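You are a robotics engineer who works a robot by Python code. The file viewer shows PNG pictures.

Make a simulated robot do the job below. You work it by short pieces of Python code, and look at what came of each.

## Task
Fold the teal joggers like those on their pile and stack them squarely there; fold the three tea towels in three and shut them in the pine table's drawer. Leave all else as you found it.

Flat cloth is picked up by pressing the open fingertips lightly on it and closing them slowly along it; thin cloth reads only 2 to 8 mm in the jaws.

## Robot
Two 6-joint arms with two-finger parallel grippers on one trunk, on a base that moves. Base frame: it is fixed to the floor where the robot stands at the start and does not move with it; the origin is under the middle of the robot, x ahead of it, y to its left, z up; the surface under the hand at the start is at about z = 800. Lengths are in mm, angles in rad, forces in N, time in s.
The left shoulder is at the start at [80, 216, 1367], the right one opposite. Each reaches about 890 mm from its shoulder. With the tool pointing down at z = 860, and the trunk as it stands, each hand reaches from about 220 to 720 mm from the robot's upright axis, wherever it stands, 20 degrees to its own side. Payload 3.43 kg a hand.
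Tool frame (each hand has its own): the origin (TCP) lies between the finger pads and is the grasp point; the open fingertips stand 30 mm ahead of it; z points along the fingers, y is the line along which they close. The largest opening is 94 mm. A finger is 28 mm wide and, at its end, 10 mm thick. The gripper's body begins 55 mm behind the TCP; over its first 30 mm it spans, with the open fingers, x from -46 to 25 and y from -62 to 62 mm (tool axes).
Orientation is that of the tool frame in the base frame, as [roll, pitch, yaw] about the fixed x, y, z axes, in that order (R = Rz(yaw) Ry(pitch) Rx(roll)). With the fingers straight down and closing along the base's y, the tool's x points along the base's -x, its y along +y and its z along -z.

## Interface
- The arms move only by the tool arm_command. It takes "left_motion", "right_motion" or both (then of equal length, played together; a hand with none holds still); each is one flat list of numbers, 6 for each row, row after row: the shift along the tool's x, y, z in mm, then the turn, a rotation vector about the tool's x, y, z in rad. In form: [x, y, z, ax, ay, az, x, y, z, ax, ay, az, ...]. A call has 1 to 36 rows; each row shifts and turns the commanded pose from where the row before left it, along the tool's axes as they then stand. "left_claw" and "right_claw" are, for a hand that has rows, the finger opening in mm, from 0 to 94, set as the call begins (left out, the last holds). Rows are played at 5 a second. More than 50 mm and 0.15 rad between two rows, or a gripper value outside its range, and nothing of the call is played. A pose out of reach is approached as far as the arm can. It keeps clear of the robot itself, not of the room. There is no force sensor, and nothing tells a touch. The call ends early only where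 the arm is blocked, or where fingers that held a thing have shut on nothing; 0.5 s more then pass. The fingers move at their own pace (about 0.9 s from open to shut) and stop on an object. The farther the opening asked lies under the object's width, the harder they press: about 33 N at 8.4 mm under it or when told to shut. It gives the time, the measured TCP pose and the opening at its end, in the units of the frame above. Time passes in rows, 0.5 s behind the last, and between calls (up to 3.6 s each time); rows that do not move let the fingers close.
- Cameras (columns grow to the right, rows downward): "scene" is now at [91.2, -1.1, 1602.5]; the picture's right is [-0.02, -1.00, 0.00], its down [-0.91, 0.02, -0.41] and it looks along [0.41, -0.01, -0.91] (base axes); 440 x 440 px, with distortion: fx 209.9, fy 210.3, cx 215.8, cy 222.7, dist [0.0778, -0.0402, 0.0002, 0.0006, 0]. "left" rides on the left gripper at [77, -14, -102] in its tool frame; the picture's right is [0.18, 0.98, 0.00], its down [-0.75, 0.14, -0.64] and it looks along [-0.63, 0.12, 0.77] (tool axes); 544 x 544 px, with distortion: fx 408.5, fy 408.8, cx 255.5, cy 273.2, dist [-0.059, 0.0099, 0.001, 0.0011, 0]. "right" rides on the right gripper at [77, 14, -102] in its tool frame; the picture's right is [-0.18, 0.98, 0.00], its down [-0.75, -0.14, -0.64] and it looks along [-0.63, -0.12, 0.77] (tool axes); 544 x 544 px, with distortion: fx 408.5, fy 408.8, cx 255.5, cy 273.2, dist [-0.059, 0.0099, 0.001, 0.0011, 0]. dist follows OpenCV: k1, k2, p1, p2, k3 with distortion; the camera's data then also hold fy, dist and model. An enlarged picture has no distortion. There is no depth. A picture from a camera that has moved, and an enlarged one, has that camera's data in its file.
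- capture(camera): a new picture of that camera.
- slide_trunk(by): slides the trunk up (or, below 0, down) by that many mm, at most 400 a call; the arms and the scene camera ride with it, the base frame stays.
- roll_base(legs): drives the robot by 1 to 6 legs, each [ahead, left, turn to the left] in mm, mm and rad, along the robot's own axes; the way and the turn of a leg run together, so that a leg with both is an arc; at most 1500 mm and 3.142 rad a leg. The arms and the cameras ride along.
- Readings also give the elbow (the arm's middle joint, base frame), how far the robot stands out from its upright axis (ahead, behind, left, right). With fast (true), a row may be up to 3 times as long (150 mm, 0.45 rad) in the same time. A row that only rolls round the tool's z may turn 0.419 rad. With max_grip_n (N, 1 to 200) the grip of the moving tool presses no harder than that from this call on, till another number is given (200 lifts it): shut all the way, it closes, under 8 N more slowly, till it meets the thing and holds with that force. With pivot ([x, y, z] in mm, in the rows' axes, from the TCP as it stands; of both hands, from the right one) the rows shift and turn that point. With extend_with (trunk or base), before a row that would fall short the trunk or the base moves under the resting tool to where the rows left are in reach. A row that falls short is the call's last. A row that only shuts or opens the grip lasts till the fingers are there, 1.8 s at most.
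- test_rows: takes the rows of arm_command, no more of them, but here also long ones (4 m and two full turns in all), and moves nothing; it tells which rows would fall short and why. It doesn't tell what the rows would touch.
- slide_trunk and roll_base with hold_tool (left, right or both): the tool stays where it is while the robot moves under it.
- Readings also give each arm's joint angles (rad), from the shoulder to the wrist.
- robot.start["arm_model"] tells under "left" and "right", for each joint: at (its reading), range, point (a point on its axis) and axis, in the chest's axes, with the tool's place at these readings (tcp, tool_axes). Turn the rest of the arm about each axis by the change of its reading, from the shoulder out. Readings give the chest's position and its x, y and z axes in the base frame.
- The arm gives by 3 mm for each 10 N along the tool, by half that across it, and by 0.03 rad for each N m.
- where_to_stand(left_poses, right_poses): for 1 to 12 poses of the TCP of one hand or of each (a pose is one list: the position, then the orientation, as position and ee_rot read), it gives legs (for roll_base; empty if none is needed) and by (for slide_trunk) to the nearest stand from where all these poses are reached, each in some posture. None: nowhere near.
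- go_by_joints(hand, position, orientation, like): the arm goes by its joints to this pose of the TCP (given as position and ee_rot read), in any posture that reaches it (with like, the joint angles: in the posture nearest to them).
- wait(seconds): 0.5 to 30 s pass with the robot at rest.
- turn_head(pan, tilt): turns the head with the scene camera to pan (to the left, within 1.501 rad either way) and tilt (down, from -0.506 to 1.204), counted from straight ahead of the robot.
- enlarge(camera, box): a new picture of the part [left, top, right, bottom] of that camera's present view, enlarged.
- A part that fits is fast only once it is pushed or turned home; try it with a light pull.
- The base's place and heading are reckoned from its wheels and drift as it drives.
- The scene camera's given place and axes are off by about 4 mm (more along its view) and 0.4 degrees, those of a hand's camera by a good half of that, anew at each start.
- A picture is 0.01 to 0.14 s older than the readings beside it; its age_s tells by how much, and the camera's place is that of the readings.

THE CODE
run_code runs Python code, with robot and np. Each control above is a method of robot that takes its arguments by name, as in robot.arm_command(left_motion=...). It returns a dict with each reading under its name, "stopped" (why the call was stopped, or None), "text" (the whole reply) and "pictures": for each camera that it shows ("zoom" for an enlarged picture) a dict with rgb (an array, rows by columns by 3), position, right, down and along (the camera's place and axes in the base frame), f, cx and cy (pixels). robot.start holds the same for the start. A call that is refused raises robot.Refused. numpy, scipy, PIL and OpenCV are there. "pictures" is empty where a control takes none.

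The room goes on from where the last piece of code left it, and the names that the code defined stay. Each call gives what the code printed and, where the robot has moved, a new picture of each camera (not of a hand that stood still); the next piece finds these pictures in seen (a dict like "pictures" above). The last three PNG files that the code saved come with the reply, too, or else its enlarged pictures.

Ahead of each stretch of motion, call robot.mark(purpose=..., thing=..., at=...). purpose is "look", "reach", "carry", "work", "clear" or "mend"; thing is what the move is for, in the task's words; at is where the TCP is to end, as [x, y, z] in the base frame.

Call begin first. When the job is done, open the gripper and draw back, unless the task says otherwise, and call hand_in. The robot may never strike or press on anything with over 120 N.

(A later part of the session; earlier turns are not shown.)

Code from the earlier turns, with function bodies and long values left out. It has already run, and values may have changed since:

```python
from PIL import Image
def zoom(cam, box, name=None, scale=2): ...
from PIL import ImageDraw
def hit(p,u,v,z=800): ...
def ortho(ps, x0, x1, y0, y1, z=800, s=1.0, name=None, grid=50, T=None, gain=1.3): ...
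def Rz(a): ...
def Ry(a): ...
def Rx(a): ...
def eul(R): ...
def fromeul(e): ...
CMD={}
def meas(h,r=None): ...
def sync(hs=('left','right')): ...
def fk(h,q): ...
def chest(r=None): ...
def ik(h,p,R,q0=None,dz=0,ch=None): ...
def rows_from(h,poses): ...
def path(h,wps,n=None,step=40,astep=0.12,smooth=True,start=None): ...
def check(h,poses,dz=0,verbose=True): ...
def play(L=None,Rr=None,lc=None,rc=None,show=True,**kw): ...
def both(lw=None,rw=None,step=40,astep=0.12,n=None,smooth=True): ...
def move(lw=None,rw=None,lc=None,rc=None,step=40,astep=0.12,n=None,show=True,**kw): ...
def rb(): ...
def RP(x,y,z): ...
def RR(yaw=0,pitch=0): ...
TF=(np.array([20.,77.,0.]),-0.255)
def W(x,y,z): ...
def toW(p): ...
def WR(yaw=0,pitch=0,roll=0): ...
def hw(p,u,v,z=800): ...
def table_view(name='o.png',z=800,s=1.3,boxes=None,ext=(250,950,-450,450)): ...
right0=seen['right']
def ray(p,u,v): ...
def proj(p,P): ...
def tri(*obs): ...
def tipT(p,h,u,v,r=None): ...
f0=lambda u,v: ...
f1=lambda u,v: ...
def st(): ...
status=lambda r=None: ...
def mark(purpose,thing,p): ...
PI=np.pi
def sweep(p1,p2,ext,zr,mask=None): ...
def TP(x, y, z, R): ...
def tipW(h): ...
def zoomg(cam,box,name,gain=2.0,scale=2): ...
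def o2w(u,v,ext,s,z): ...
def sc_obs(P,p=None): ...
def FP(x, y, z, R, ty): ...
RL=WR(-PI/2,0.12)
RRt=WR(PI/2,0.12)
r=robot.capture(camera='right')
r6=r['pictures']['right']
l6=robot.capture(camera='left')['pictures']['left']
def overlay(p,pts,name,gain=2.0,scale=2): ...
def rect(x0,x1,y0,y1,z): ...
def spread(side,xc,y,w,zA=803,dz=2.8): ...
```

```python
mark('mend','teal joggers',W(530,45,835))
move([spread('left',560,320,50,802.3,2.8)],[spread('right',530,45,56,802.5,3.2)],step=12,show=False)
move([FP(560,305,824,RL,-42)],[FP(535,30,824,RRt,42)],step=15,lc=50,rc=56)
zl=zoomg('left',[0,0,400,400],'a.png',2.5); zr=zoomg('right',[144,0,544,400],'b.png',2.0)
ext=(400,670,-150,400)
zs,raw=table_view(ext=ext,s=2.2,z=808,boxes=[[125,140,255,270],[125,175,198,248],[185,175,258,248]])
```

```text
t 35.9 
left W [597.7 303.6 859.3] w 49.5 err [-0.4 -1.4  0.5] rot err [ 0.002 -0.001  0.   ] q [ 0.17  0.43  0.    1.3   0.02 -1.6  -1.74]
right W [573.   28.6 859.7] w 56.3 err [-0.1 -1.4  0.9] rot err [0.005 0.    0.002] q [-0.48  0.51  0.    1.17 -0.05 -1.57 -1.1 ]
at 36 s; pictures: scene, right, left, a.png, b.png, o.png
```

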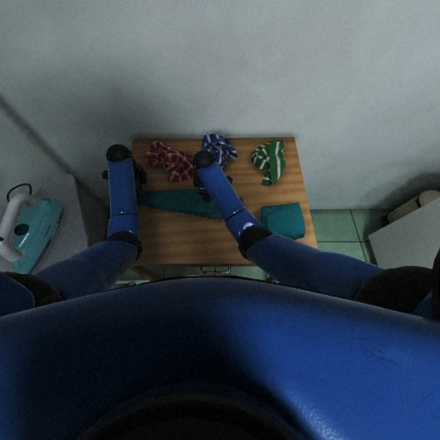

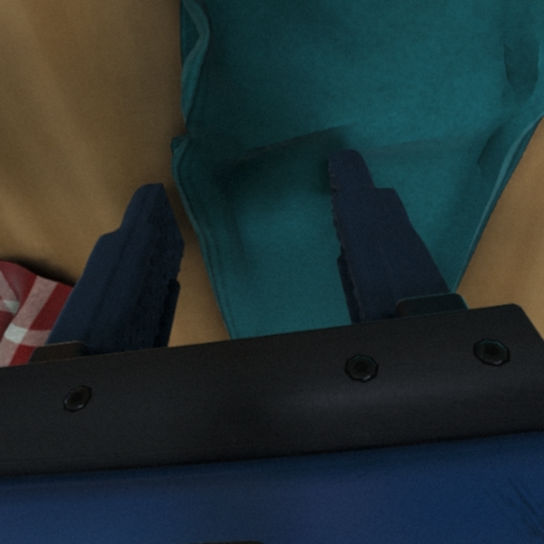

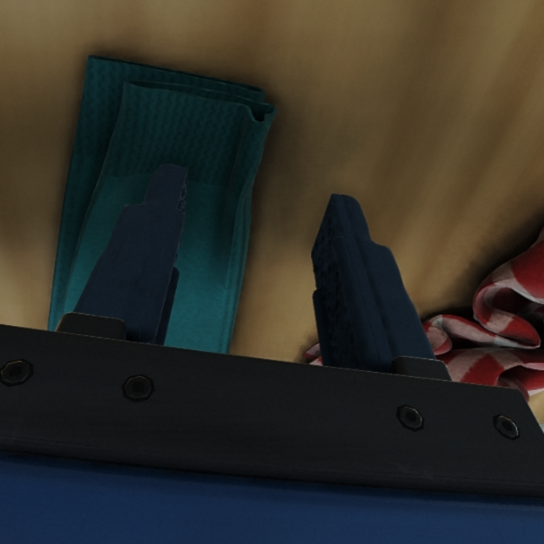

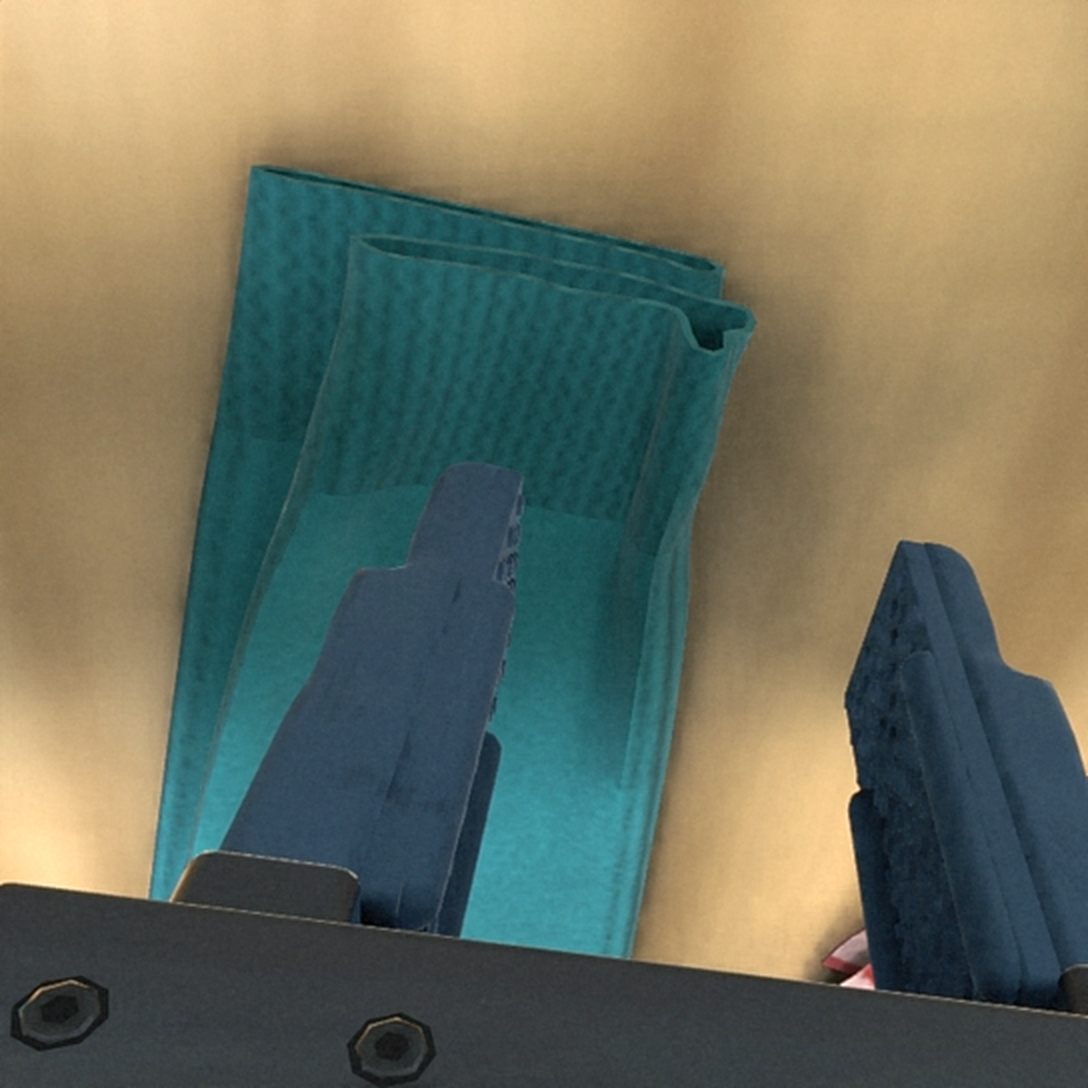

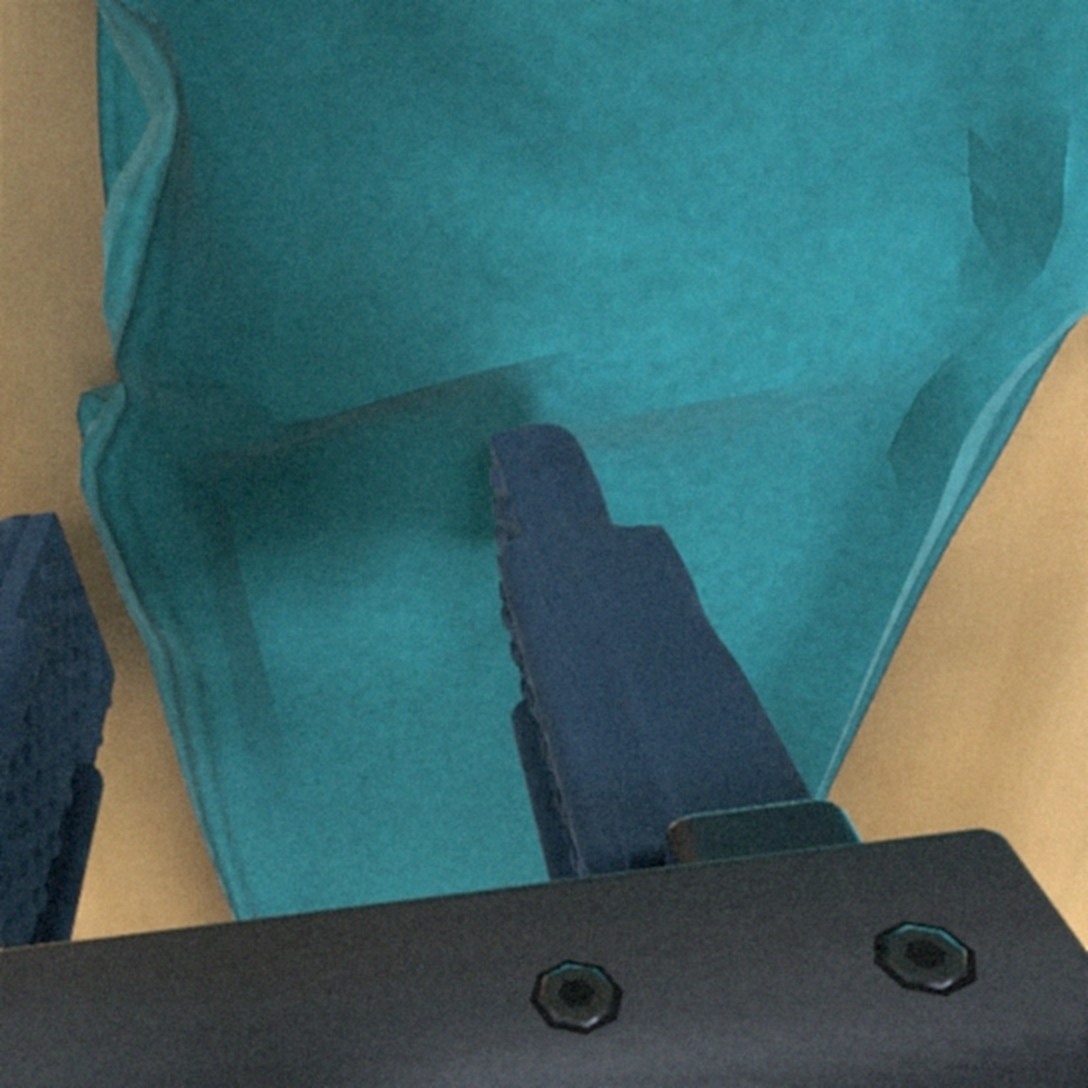

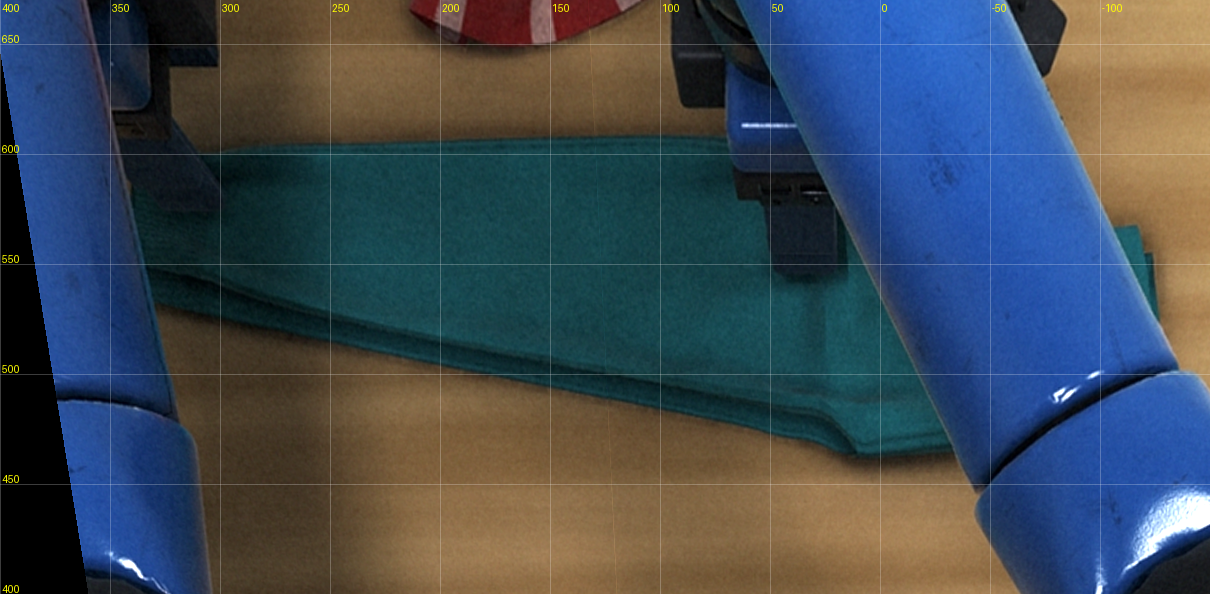

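```python
print('right tips',tipT(right0,'right',112,193,robot.start) if 0 else '')
rp=seen['right']; lp=seen['left']
print('R',tipT(rp,'right',163,183),tipT(rp,'right',140,186),tipT(rp,'right',329,151),tipT(rp,'right',355,150))
print('L',tipT(lp,'left',187,167),tipT(lp,'left',162,164),tipT(lp,'left',331,194),tipT(lp,'left',353,197))
mark('reach','teal joggers',W(520,-135,868))
move([TP(570,335,838,WR(0,0))],[TP(520,-135,845,WR(0,0))],lc=34,rc=34,astep=0.14)
ext=(400,670,-200,400)
zs,raw=table_view(ext=ext,s=2.0,z=806,boxes=[[125,140,275,290],[125,175,198,248],[185,175,258,248]])
```

```text
right tips 
R [ 16.  -30.3  30. ] [ 16.4 -38.8  30. ] [17.1 29.  30. ] [15.9 37.8 30. ]
L [ 11.4 -26.9  30. ] [ 11.  -35.5  30. ] [10.6 25.1 30. ] [10.9 33.4 30. ]
t 39.2 
left W [569.6 334.  868.2] w 33.5 err [-0.4 -1.   0.2] rot err [0.002 0.002 0.003] q [ 0.23  0.44  0.    1.31 -0.   -1.75 -0.23]
right W [ 519.3 -135.9  875.4] w 34.4 err [-0.7 -0.9  0.4] rot err [ 0.001 -0.    -0.004] q [-0.18  0.26  0.    1.59 -0.   -1.86  0.18]
at 39 s; pictures: scene, right, left, o.png
```

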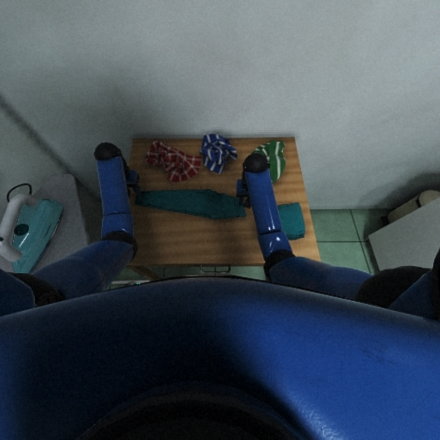

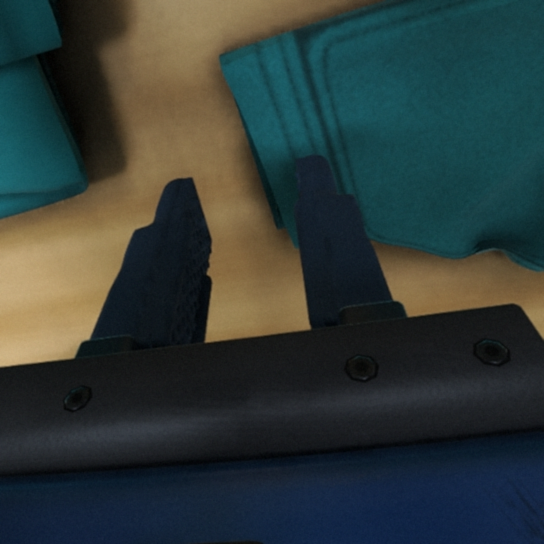

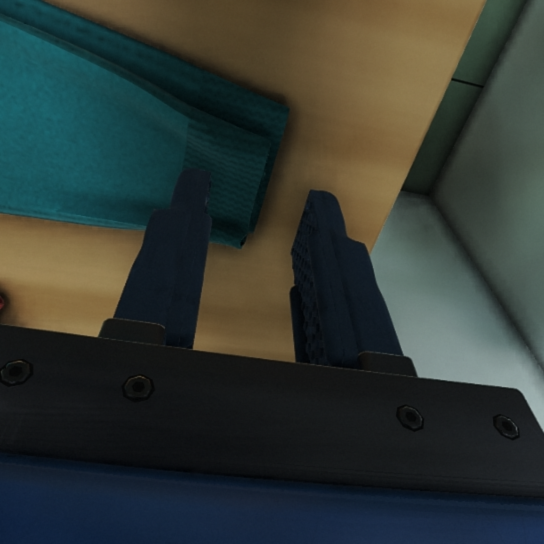

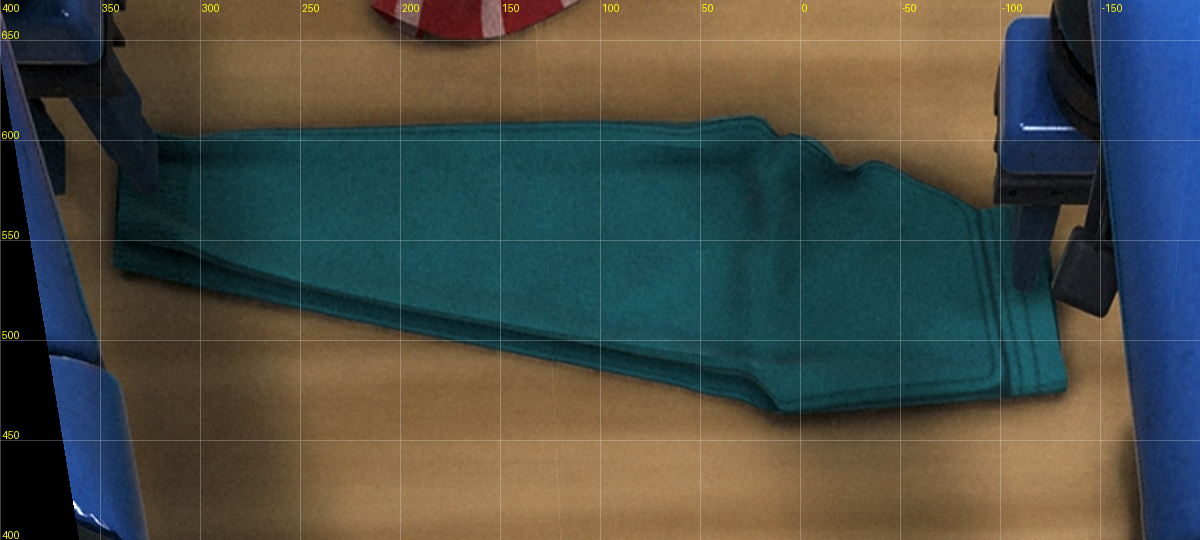

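```python
rp=seen['right']; lp=seen['left']
print('waist',hw(rp,220,55,806),hw(rp,279,228,803),hw(rp,298,248,807),'pile',hw(rp,62,48,830),hw(rp,87,185,815))
print('cuffs',hw(lp,289,105,803),hw(lp,253,232,803),hw(lp,272,138,807),hw(lp,242,248,807))
zr=zoomg('right',[0,0,400,400],'b.png',2.0)
for yy,rl in ((190,0.0),(120,0.4),(70,0.6),(50,0.75)):
    print(yy,rl,check('left',[TP(490,yy,815,WR(0,0,rl))],verbose=False))
for yy,rl in ((50,0.0),(150,-0.4),(200,-0.5),(220,-0.7)):
    print(yy,rl,check('right',[TP(420,yy,822,WR(0,0,rl))],verbose=False))
print(toW(TF[0]+WR(0,0,0.5)[:,2]))
```

```text
waist [ 473.4 -141.6  806. ] [ 558.2 -131.6  803. ] [ 569.6 -123.6  807. ] pile [ 456.4 -189.5  830. ] [ 511.5 -211.3  815. ]
cuffs [540.5 342.  803. ] [602.9 339.2 803. ] [553.5 337.8 807. ] [610.6 335.2 807. ]
190 0.0 (np.float64(1.2769304092985567e-11), array([-6.62883547e-02,  1.61582947e-01,  0.00000000e+00,  1.63539047e+00,
        4.23357989e-05, -1.79696668e+00,  6.10195986e-02]))
120 0.4 (np.float64(4.261043389280494e-13), array([-0.43085392,  0.27049497,  0.        ,  1.42953715, -0.37814246,
       -1.85257164,  0.34727397]))
70 0.6 (np.float64(2.8876313508623453e-13), array([-0.59880994,  0.41416245,  0.        ,  1.14491906, -0.51395044,
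       -1.88179269,  0.51416235]))
50 0.75 (np.float64(3.638983591555745e-13), array([-0.67390008,  0.53732876,  0.        ,  0.87320799, -0.59525425,
       -1.87575648,  0.62302148]))
50 0.0 (np.float64(2.502907413612122e-13), array([-6.59286254e-01,  2.15886549e-01,  0.00000000e+00,  1.58514589e+00,
       -2.87616136e-05, -1.80131541e+00,  6.64525983e-01]))
150 -0.4 (np.float64(3.1500889723529265e-13), array([-0.92706852,  0.68561424,  0.        ,  0.77693673, -0.23975111,
       -1.78404979,  0.91948245]))
200 -0.5 (np.float64(20.792781229663536), array([-0.99397081,  0.97298511,  0.        ,  0.21772442, -0.26043908,
       -1.54590933,  1.04372138]))
220 -0.7 (np.float64(60.4150112897363), array([-1.04187517,  0.97685776,  0.        ,  0.21773383, -0.32978968,
       -1.59555783,  1.07246774]))
[-7.03252999e-16  4.79425539e-01 -8.77582562e-01]
at 39 s; pictures: b.png
```

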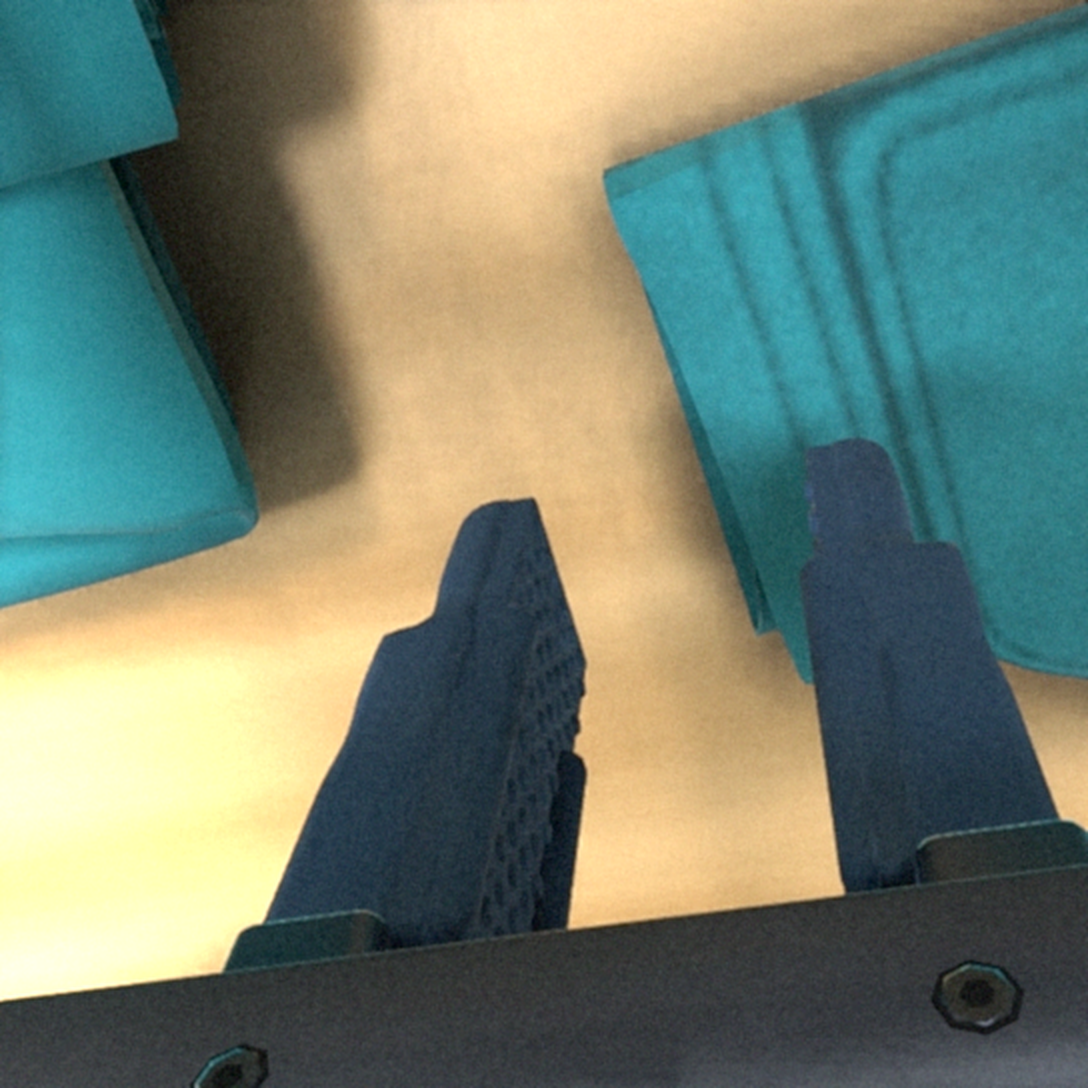

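```python
mark('reach','teal joggers',W(576,330,831))
RLc=WR(0,0,-0.11)
move([TP(576,330,815,RLc),TP(576,330,801,RLc)],[TP(522,-100,820,WR(0.12)),TP(522,-100,804,WR(0.12))],lc=28,step=14)
mark('work','teal joggers',W(576,324,831))
play(path('left',[TP(576,322,801.5,WR(0,0,-0.08))],n=9,smooth=False),None,lc=0,max_grip_n=10)
zl=zoomg('left',[140,70,400,330],'a.png',2.5)
```

```text
t 40.9 
left W [575.9 332.5 833. ] w 27.5 err [-0.1 -0.8  2.2] rot err [ 0.001 -0.002  0.003] q [ 0.27  0.47  0.    1.14  0.1  -1.64 -0.26]
right W [ 521.5 -100.9  836.1] w 34.4 err [-0.5 -0.9  2.1] rot err [-0.002  0.    -0.005] q [-0.25  0.28  0.    1.44 -0.   -1.73  0.14]
t 42.9 
left W [576.  323.2 834.1] w 4.1 err [-0.  -1.2  2.7] rot err [ 0.002 -0.006  0.   ] q [ 0.24  0.46  0.    1.17  0.08 -1.64 -0.24]
right W [ 521.4 -100.9  836.2] w 34.4 err [-0.6 -0.9  2.2] rot err [-0.002  0.    -0.005] q [-0.25  0.28  0.    1.44 -0.   -1.72  0.14]
at 43 s; pictures: scene, right, left, a.png
```

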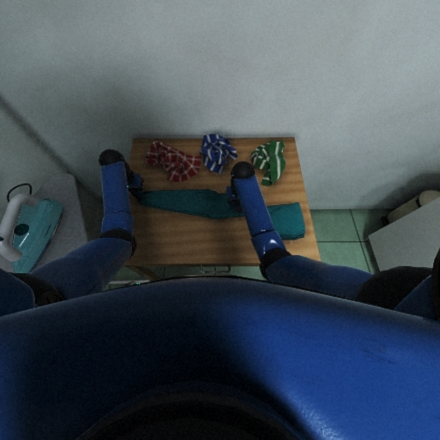

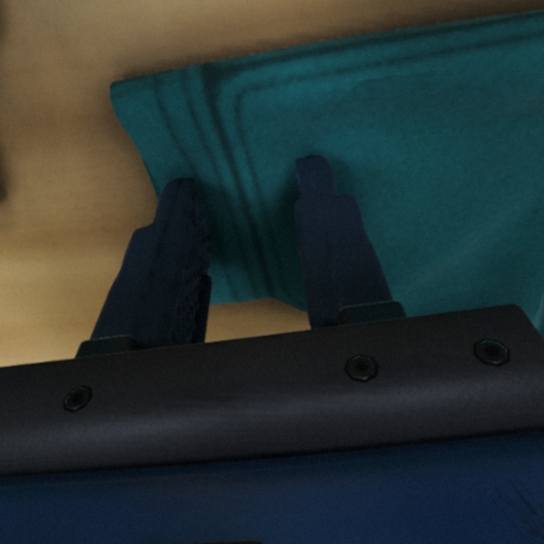

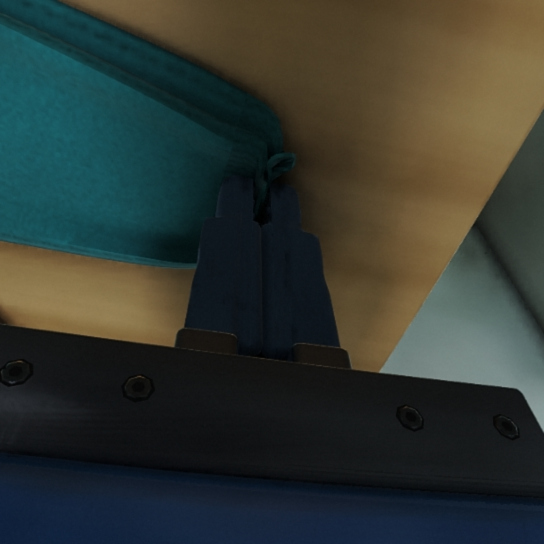

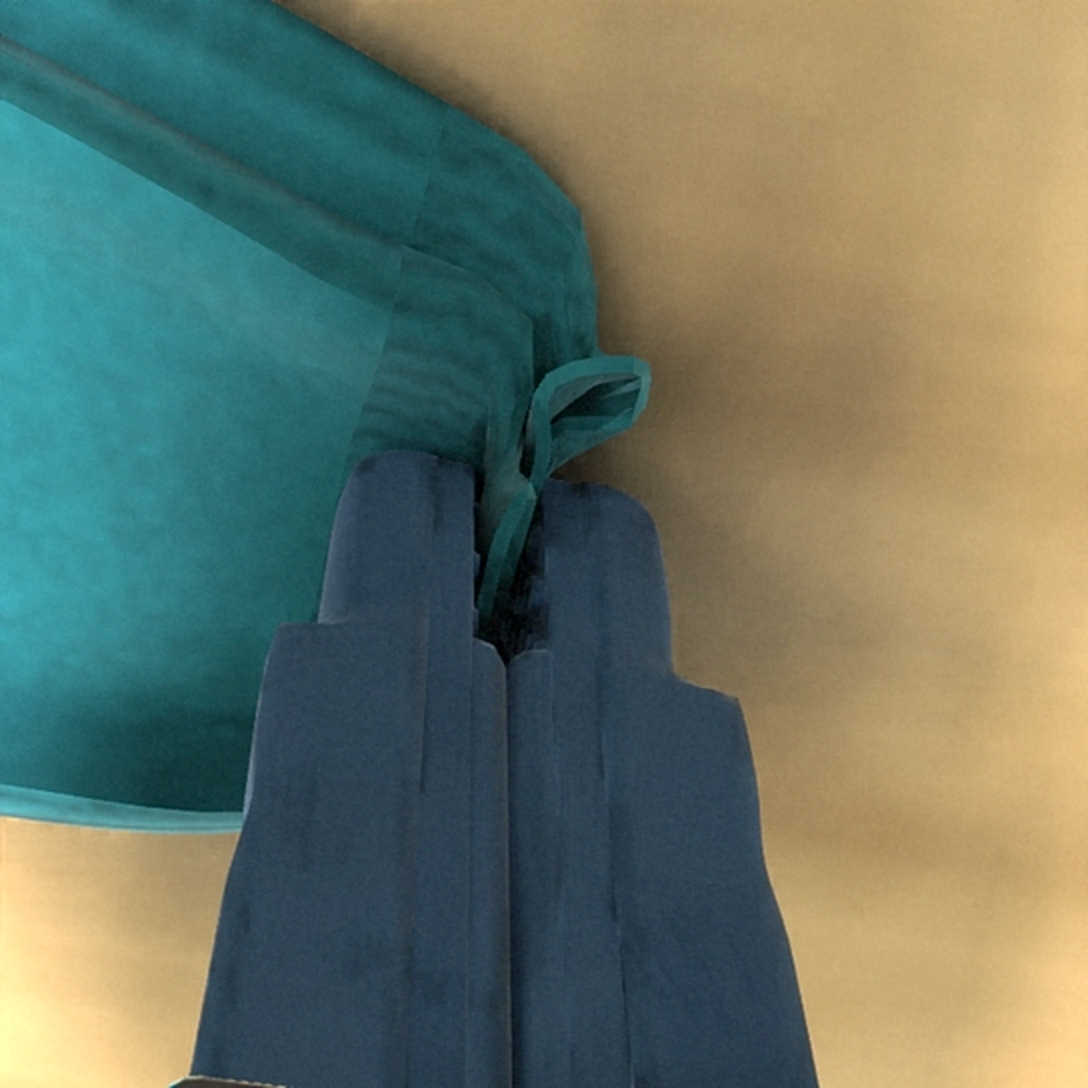

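```python
mark('work','teal joggers',W(486,326,838))
move([TP(486,326,808,WR(0,0,-0.08))],[TP(429,-100,804,WR(0.0))],lc=0,step=16,max_grip_n=20)
ext=(330,600,-200,400)
zs,raw=table_view(ext=ext,s=2.0,z=806,boxes=[[105,160,275,330],[115,190,195,270],[180,190,260,270]])
```

```text
t 45.2 
left W [485.8 327.2 839.4] w 4.1 err [-0.2 -1.2  1.5] rot err [ 0.003 -0.003 -0.002] q [ 0.3   0.2   0.    1.56  0.08 -1.79 -0.29]
right W [ 428.9 -101.1  836.1] w 34.4 err [-0.1 -1.1  2.1] rot err [-0.002 -0.005  0.   ] q [-0.31  0.03  0.    1.77 -0.   -1.79  0.32]
at 45 s; pictures: scene, right, left, o.png
```

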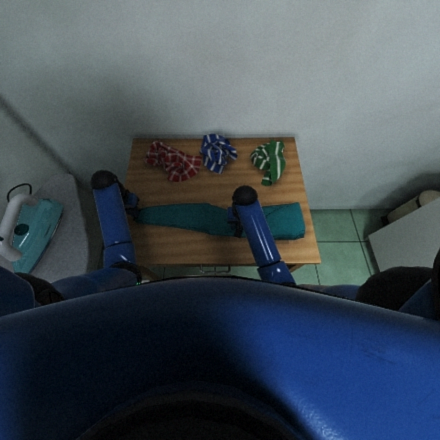

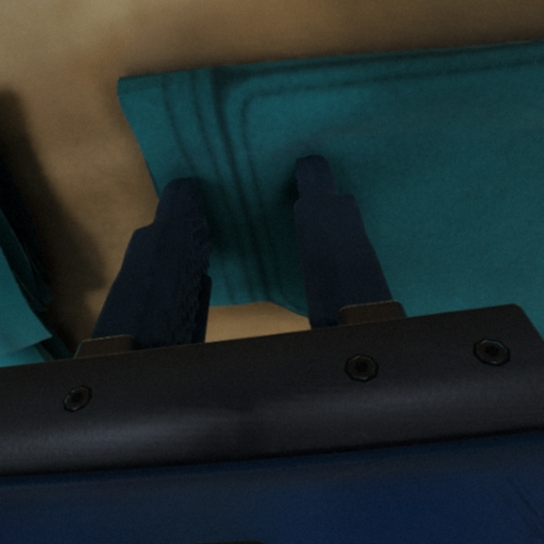

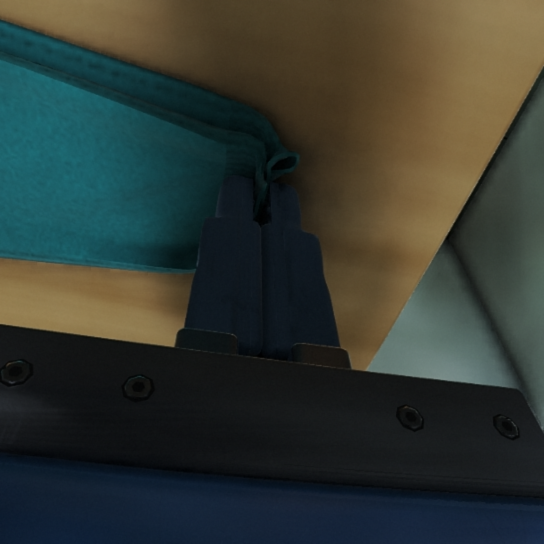

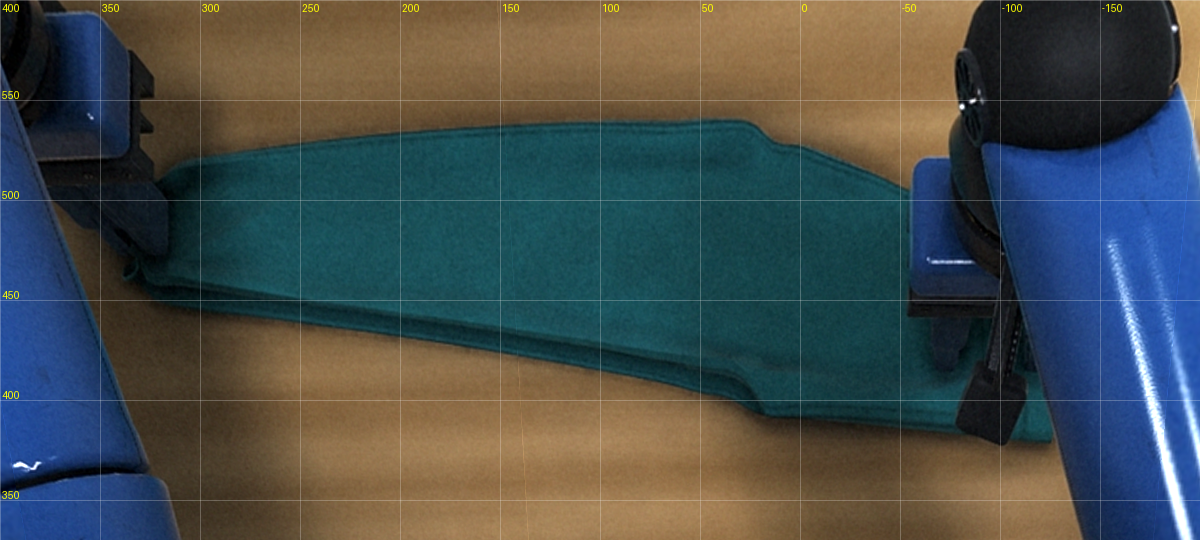

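```python
mark('reach','teal joggers',W(438,-124,850))
move(None,[TP(439,-101,804,WR(0.0))],step=8,show=False)
move(None,[TP(439,-103,818,WR(0.0)),TP(438,-124,822,WR(0,0,0.11))],rc=28,step=12,max_grip_n=200)
zr=zoomg('right',[0,0,400,400],'b.png',2.5)
zs,raw=table_view(ext=ext,s=2.0,z=806,boxes=[[105,160,275,330],[115,190,195,270],[180,190,260,270]])
```

```text
t 47.1 
left W [486.4 327.1 839.1] w 4.1 err [ 0.4 -1.3  1.2] rot err [ 0.003 -0.001  0.   ] q [ 0.3   0.2   0.    1.56  0.08 -1.78 -0.29]
right W [ 437.7 -128.2  852. ] w 27.4 err [-0.3 -0.9  0.2] rot err [ 0.005 -0.003  0.002] q [-0.18  0.03  0.    1.82  0.12 -1.82  0.21]
at 47 s; pictures: scene, right, b.png, o.png
```

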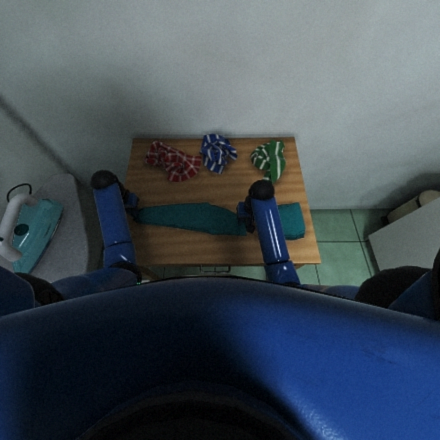

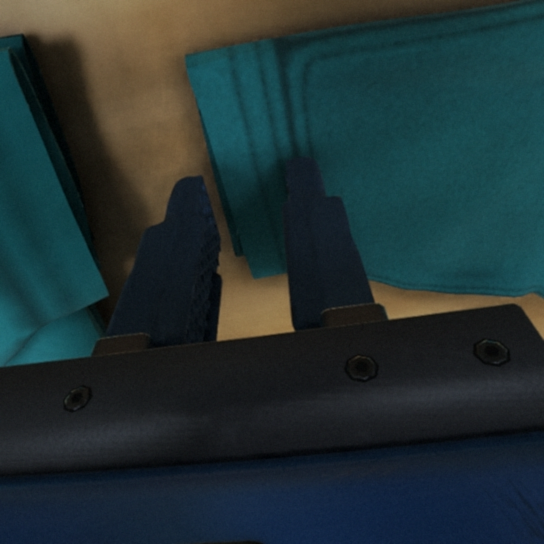

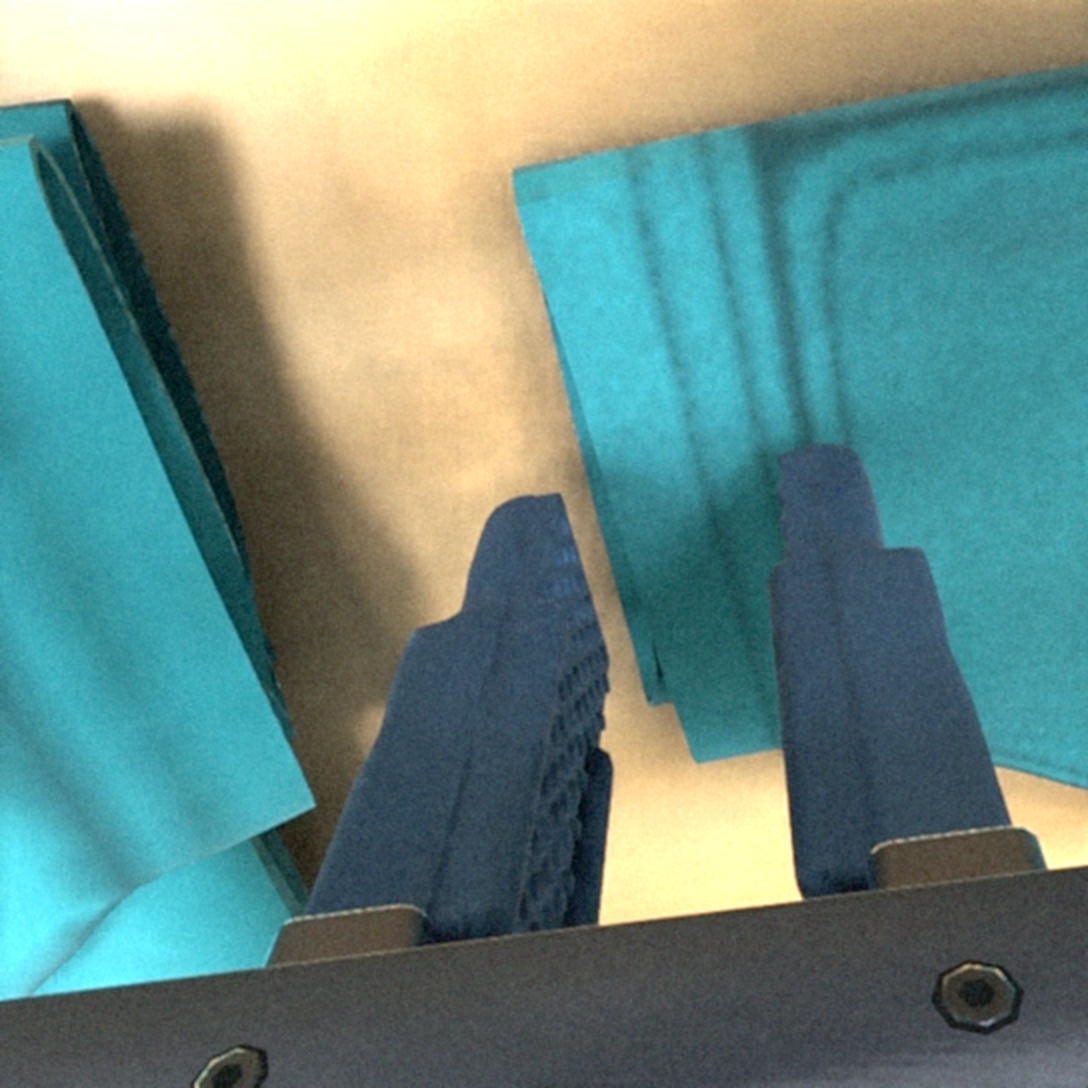

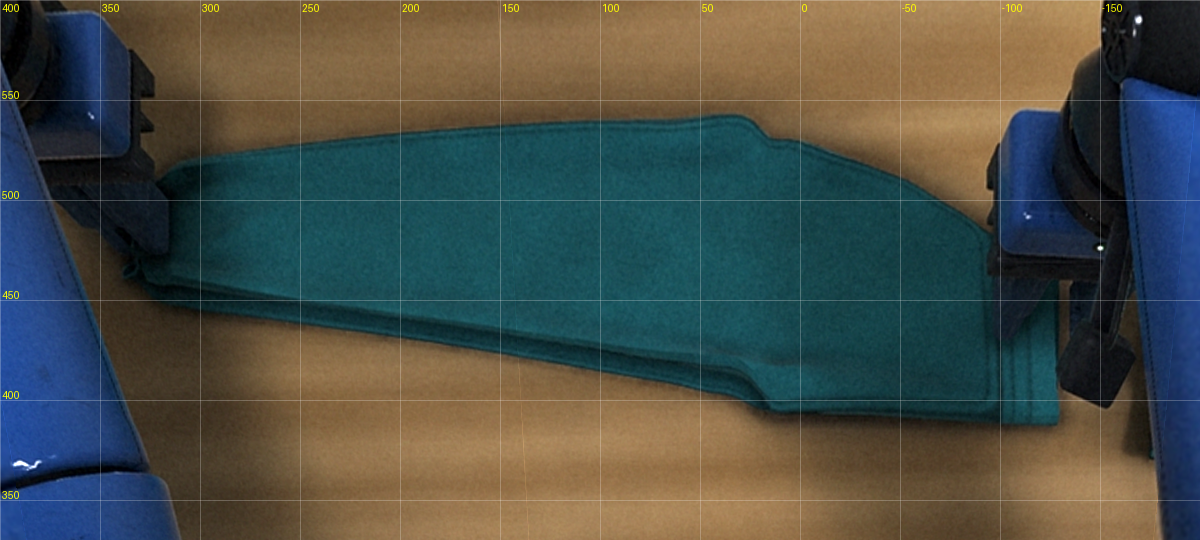

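```python
print(hw(zr,515/2,172/2,806),hw(zr,650/2,703/2,803),hw(zr,695/2,762/2,807))
print('pile top corner',tri((zr,315/2,805/2),(rp,62,48)),' near top',hw(zr,35/2,140/2,832),'near bottom',hw(zr,70/2,100/2,815))
mark('reach','teal joggers',W(436,-128,831))
move(None,[TP(436,-125,801,WR(0.04,0,0.11))],step=10)
mark('work','teal joggers',W(436,-120,831))
play(None,path('right',[TP(436,-117,801.5,WR(0.04,0,0.08))],n=9,smooth=False),rc=0,max_grip_n=10)
zr=zoomg('right',[100,30,400,330],'b.png',2.5)
```

```text
[ 385.5 -137.2  806. ] [ 471.7 -138.4  803. ] [ 483.8 -133.   807. ]
pile top corner (array([ 456.3, -188.6,  831.2]), [0.2, 0.2])  near top [ 369.2 -179.3  832. ] near bottom [ 367.7 -181.   815. ]
t 48.1 
left W [486.  327.6 839. ] w 4.1 err [-0.  -0.8  1.1] rot err [ 0.003 -0.003  0.   ] q [ 0.3   0.2   0.    1.56  0.08 -1.78 -0.29]
right W [ 435.9 -129.2  833.9] w 27.5 err [-0.1 -0.9  3.1] rot err [ 0.003 -0.008  0.001] q [-0.17  0.01  0.    1.78  0.12 -1.76  0.16]
t 50.2 
left W [486.  327.5 839. ] w 4.1 err [ 0.  -0.9  1.1] rot err [ 0.003 -0.003  0.   ] q [ 0.3   0.2   0.    1.56  0.08 -1.78 -0.29]
right W [ 435.9 -120.   835.4] w 6.3 err [-0.1 -0.6  4. ] rot err [ 0.001 -0.004 -0.001] q [-0.21  0.02  0.    1.77  0.08 -1.77  0.2 ]
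at 51 s; pictures: scene, right, b.png
```

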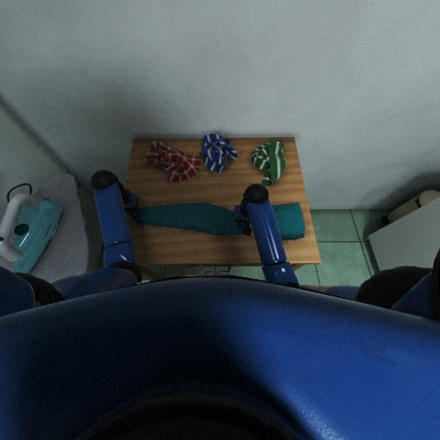

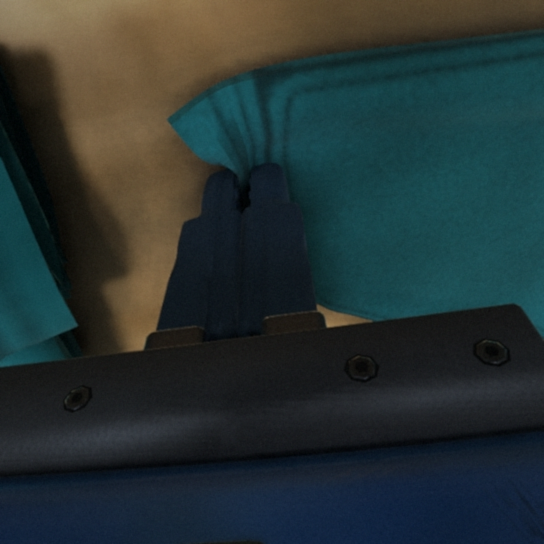

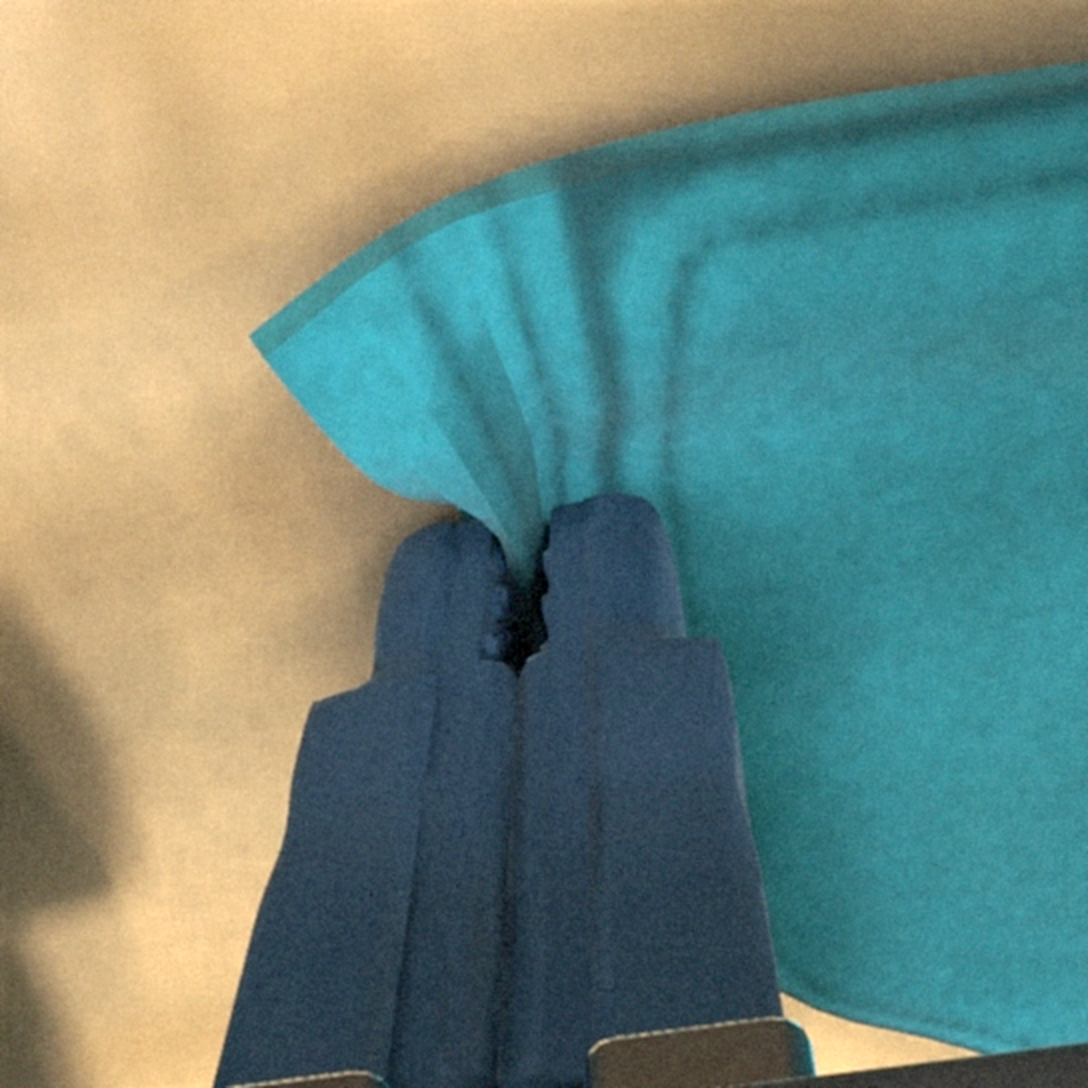

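```python
def arc(p0,p1,b,Rf,n=16,th1=PI):
    out=[]; p0=np.array(p0,float); p1=np.array(p1,float)
    for i in range(1,n+1):
        u=i/n; u=u-0.5*np.sin(2*PI*u)/(2*PI); th=u*th1
        s=(1-np.cos(th))/2; p=p0+(p1-p0)*s; p[2]+=b*np.sin(th)
        out.append(TP(*p,Rf(th/PI)))
    return out
L=arc((486,326,808),(486,108,816),74,lambda s:WR(0,0.1*np.sin(PI*s),-0.08+0.53*s),n=15)
print(check('left',L))
if check('left',L)[0]<3:
    mark('work','teal joggers',L[-1][0])
    play(L,[TP(436,-117,804,WR(0.04,0,0.08))],lc=0,rc=0,max_grip_n=20)
    zs,raw=table_view(ext=ext,s=2.0,z=806,boxes=[[105,160,275,330],[115,190,195,270],[180,190,260,270]])
```

```text
(np.float64(4.4145743342235646e-12), array([-0.47997657,  0.29100035,  0.        ,  1.38767006, -0.41699891,
       -1.87020648,  0.38857133]))
t 54.0 
left W [485.3  93.8 843.6] w 4.1 err [-0.7 -1.2  0.6] rot err [-0.    -0.003 -0.005] q [-0.48  0.29  0.    1.4  -0.42 -1.87  0.39]
right W [ 436.  -120.3  836.2] w 4.1 err [ 0.  -0.9  2.3] rot err [ 0.005 -0.002 -0.001] q [-0.21  0.03  0.    1.77  0.09 -1.78  0.2 ]
at 54 s; pictures: scene, left, o.png
```

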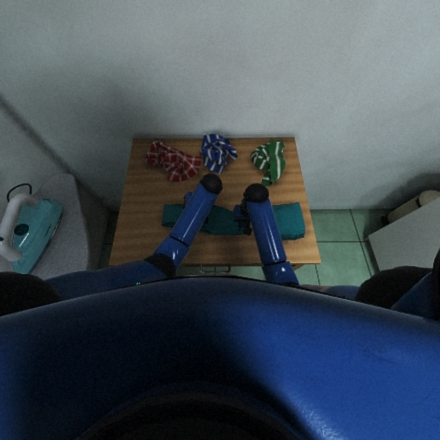

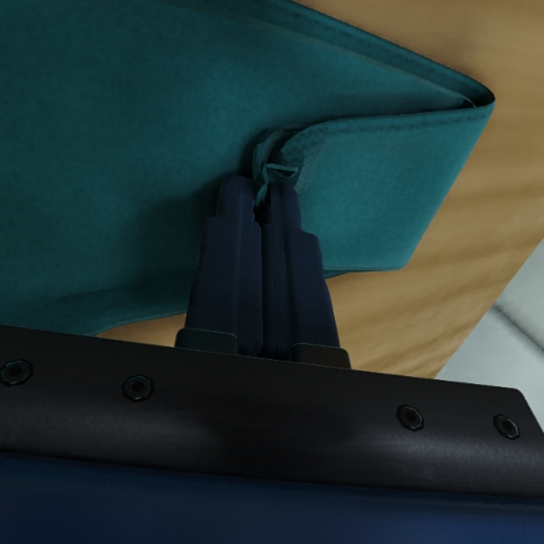

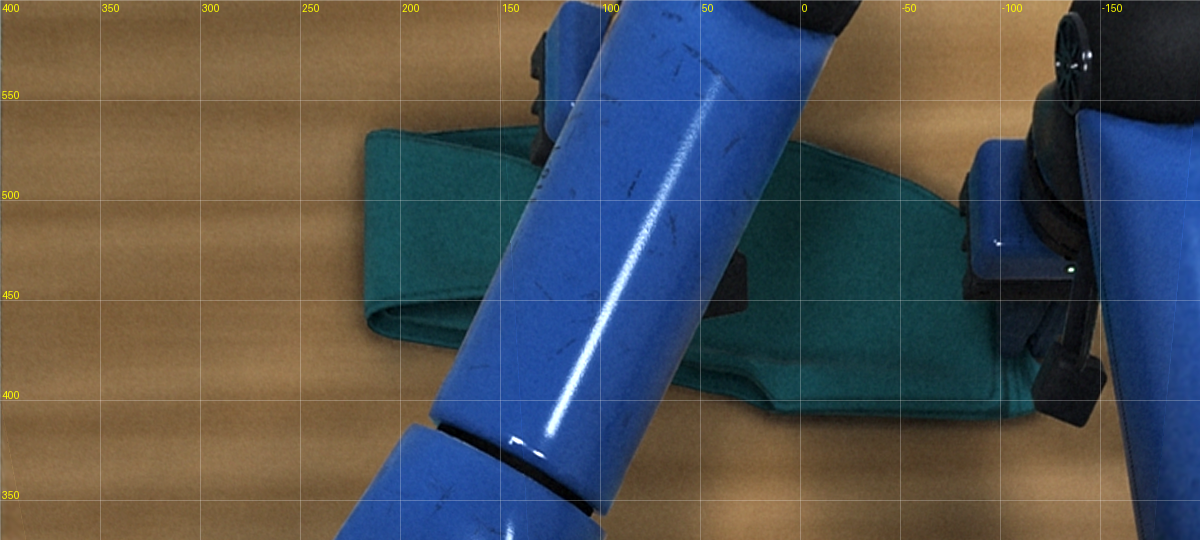

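```python
mark('clear','teal joggers',W(400,385,930))
play([CMD['left']]*2,None,lc=24,show=False,max_grip_n=200)
move([TP(486,86,820,WR(0,0,0.4)),TP(486,84,850,WR(0,0.05,0.3))],step=16,show=False)
move([TP(470,150,885,WR(0,0.15,0.15)),TP(410,385,900,WR(0,0.2,0))],step=42)
zs,raw=table_view(ext=ext,s=2.0,z=806,boxes=[[105,160,275,330],[115,190,195,270],[180,190,260,270]])
```

```text
t 58.8 
left W [404.4 383.9 930.2] w 24.1 err [ 0.4 -1.1  0.8] rot err [-0.002 -0.002  0.002] q [ 0.53  0.    0.    2.09  0.11 -1.92 -0.49]
right W [ 436.  -120.4  836.2] w 4.1 err [-0.  -1.   2.3] rot err [ 0.005 -0.002 -0.001] q [-0.21  0.03  0.    1.77  0.09 -1.78  0.2 ]
at 59 s; pictures: scene, left, o.png
```

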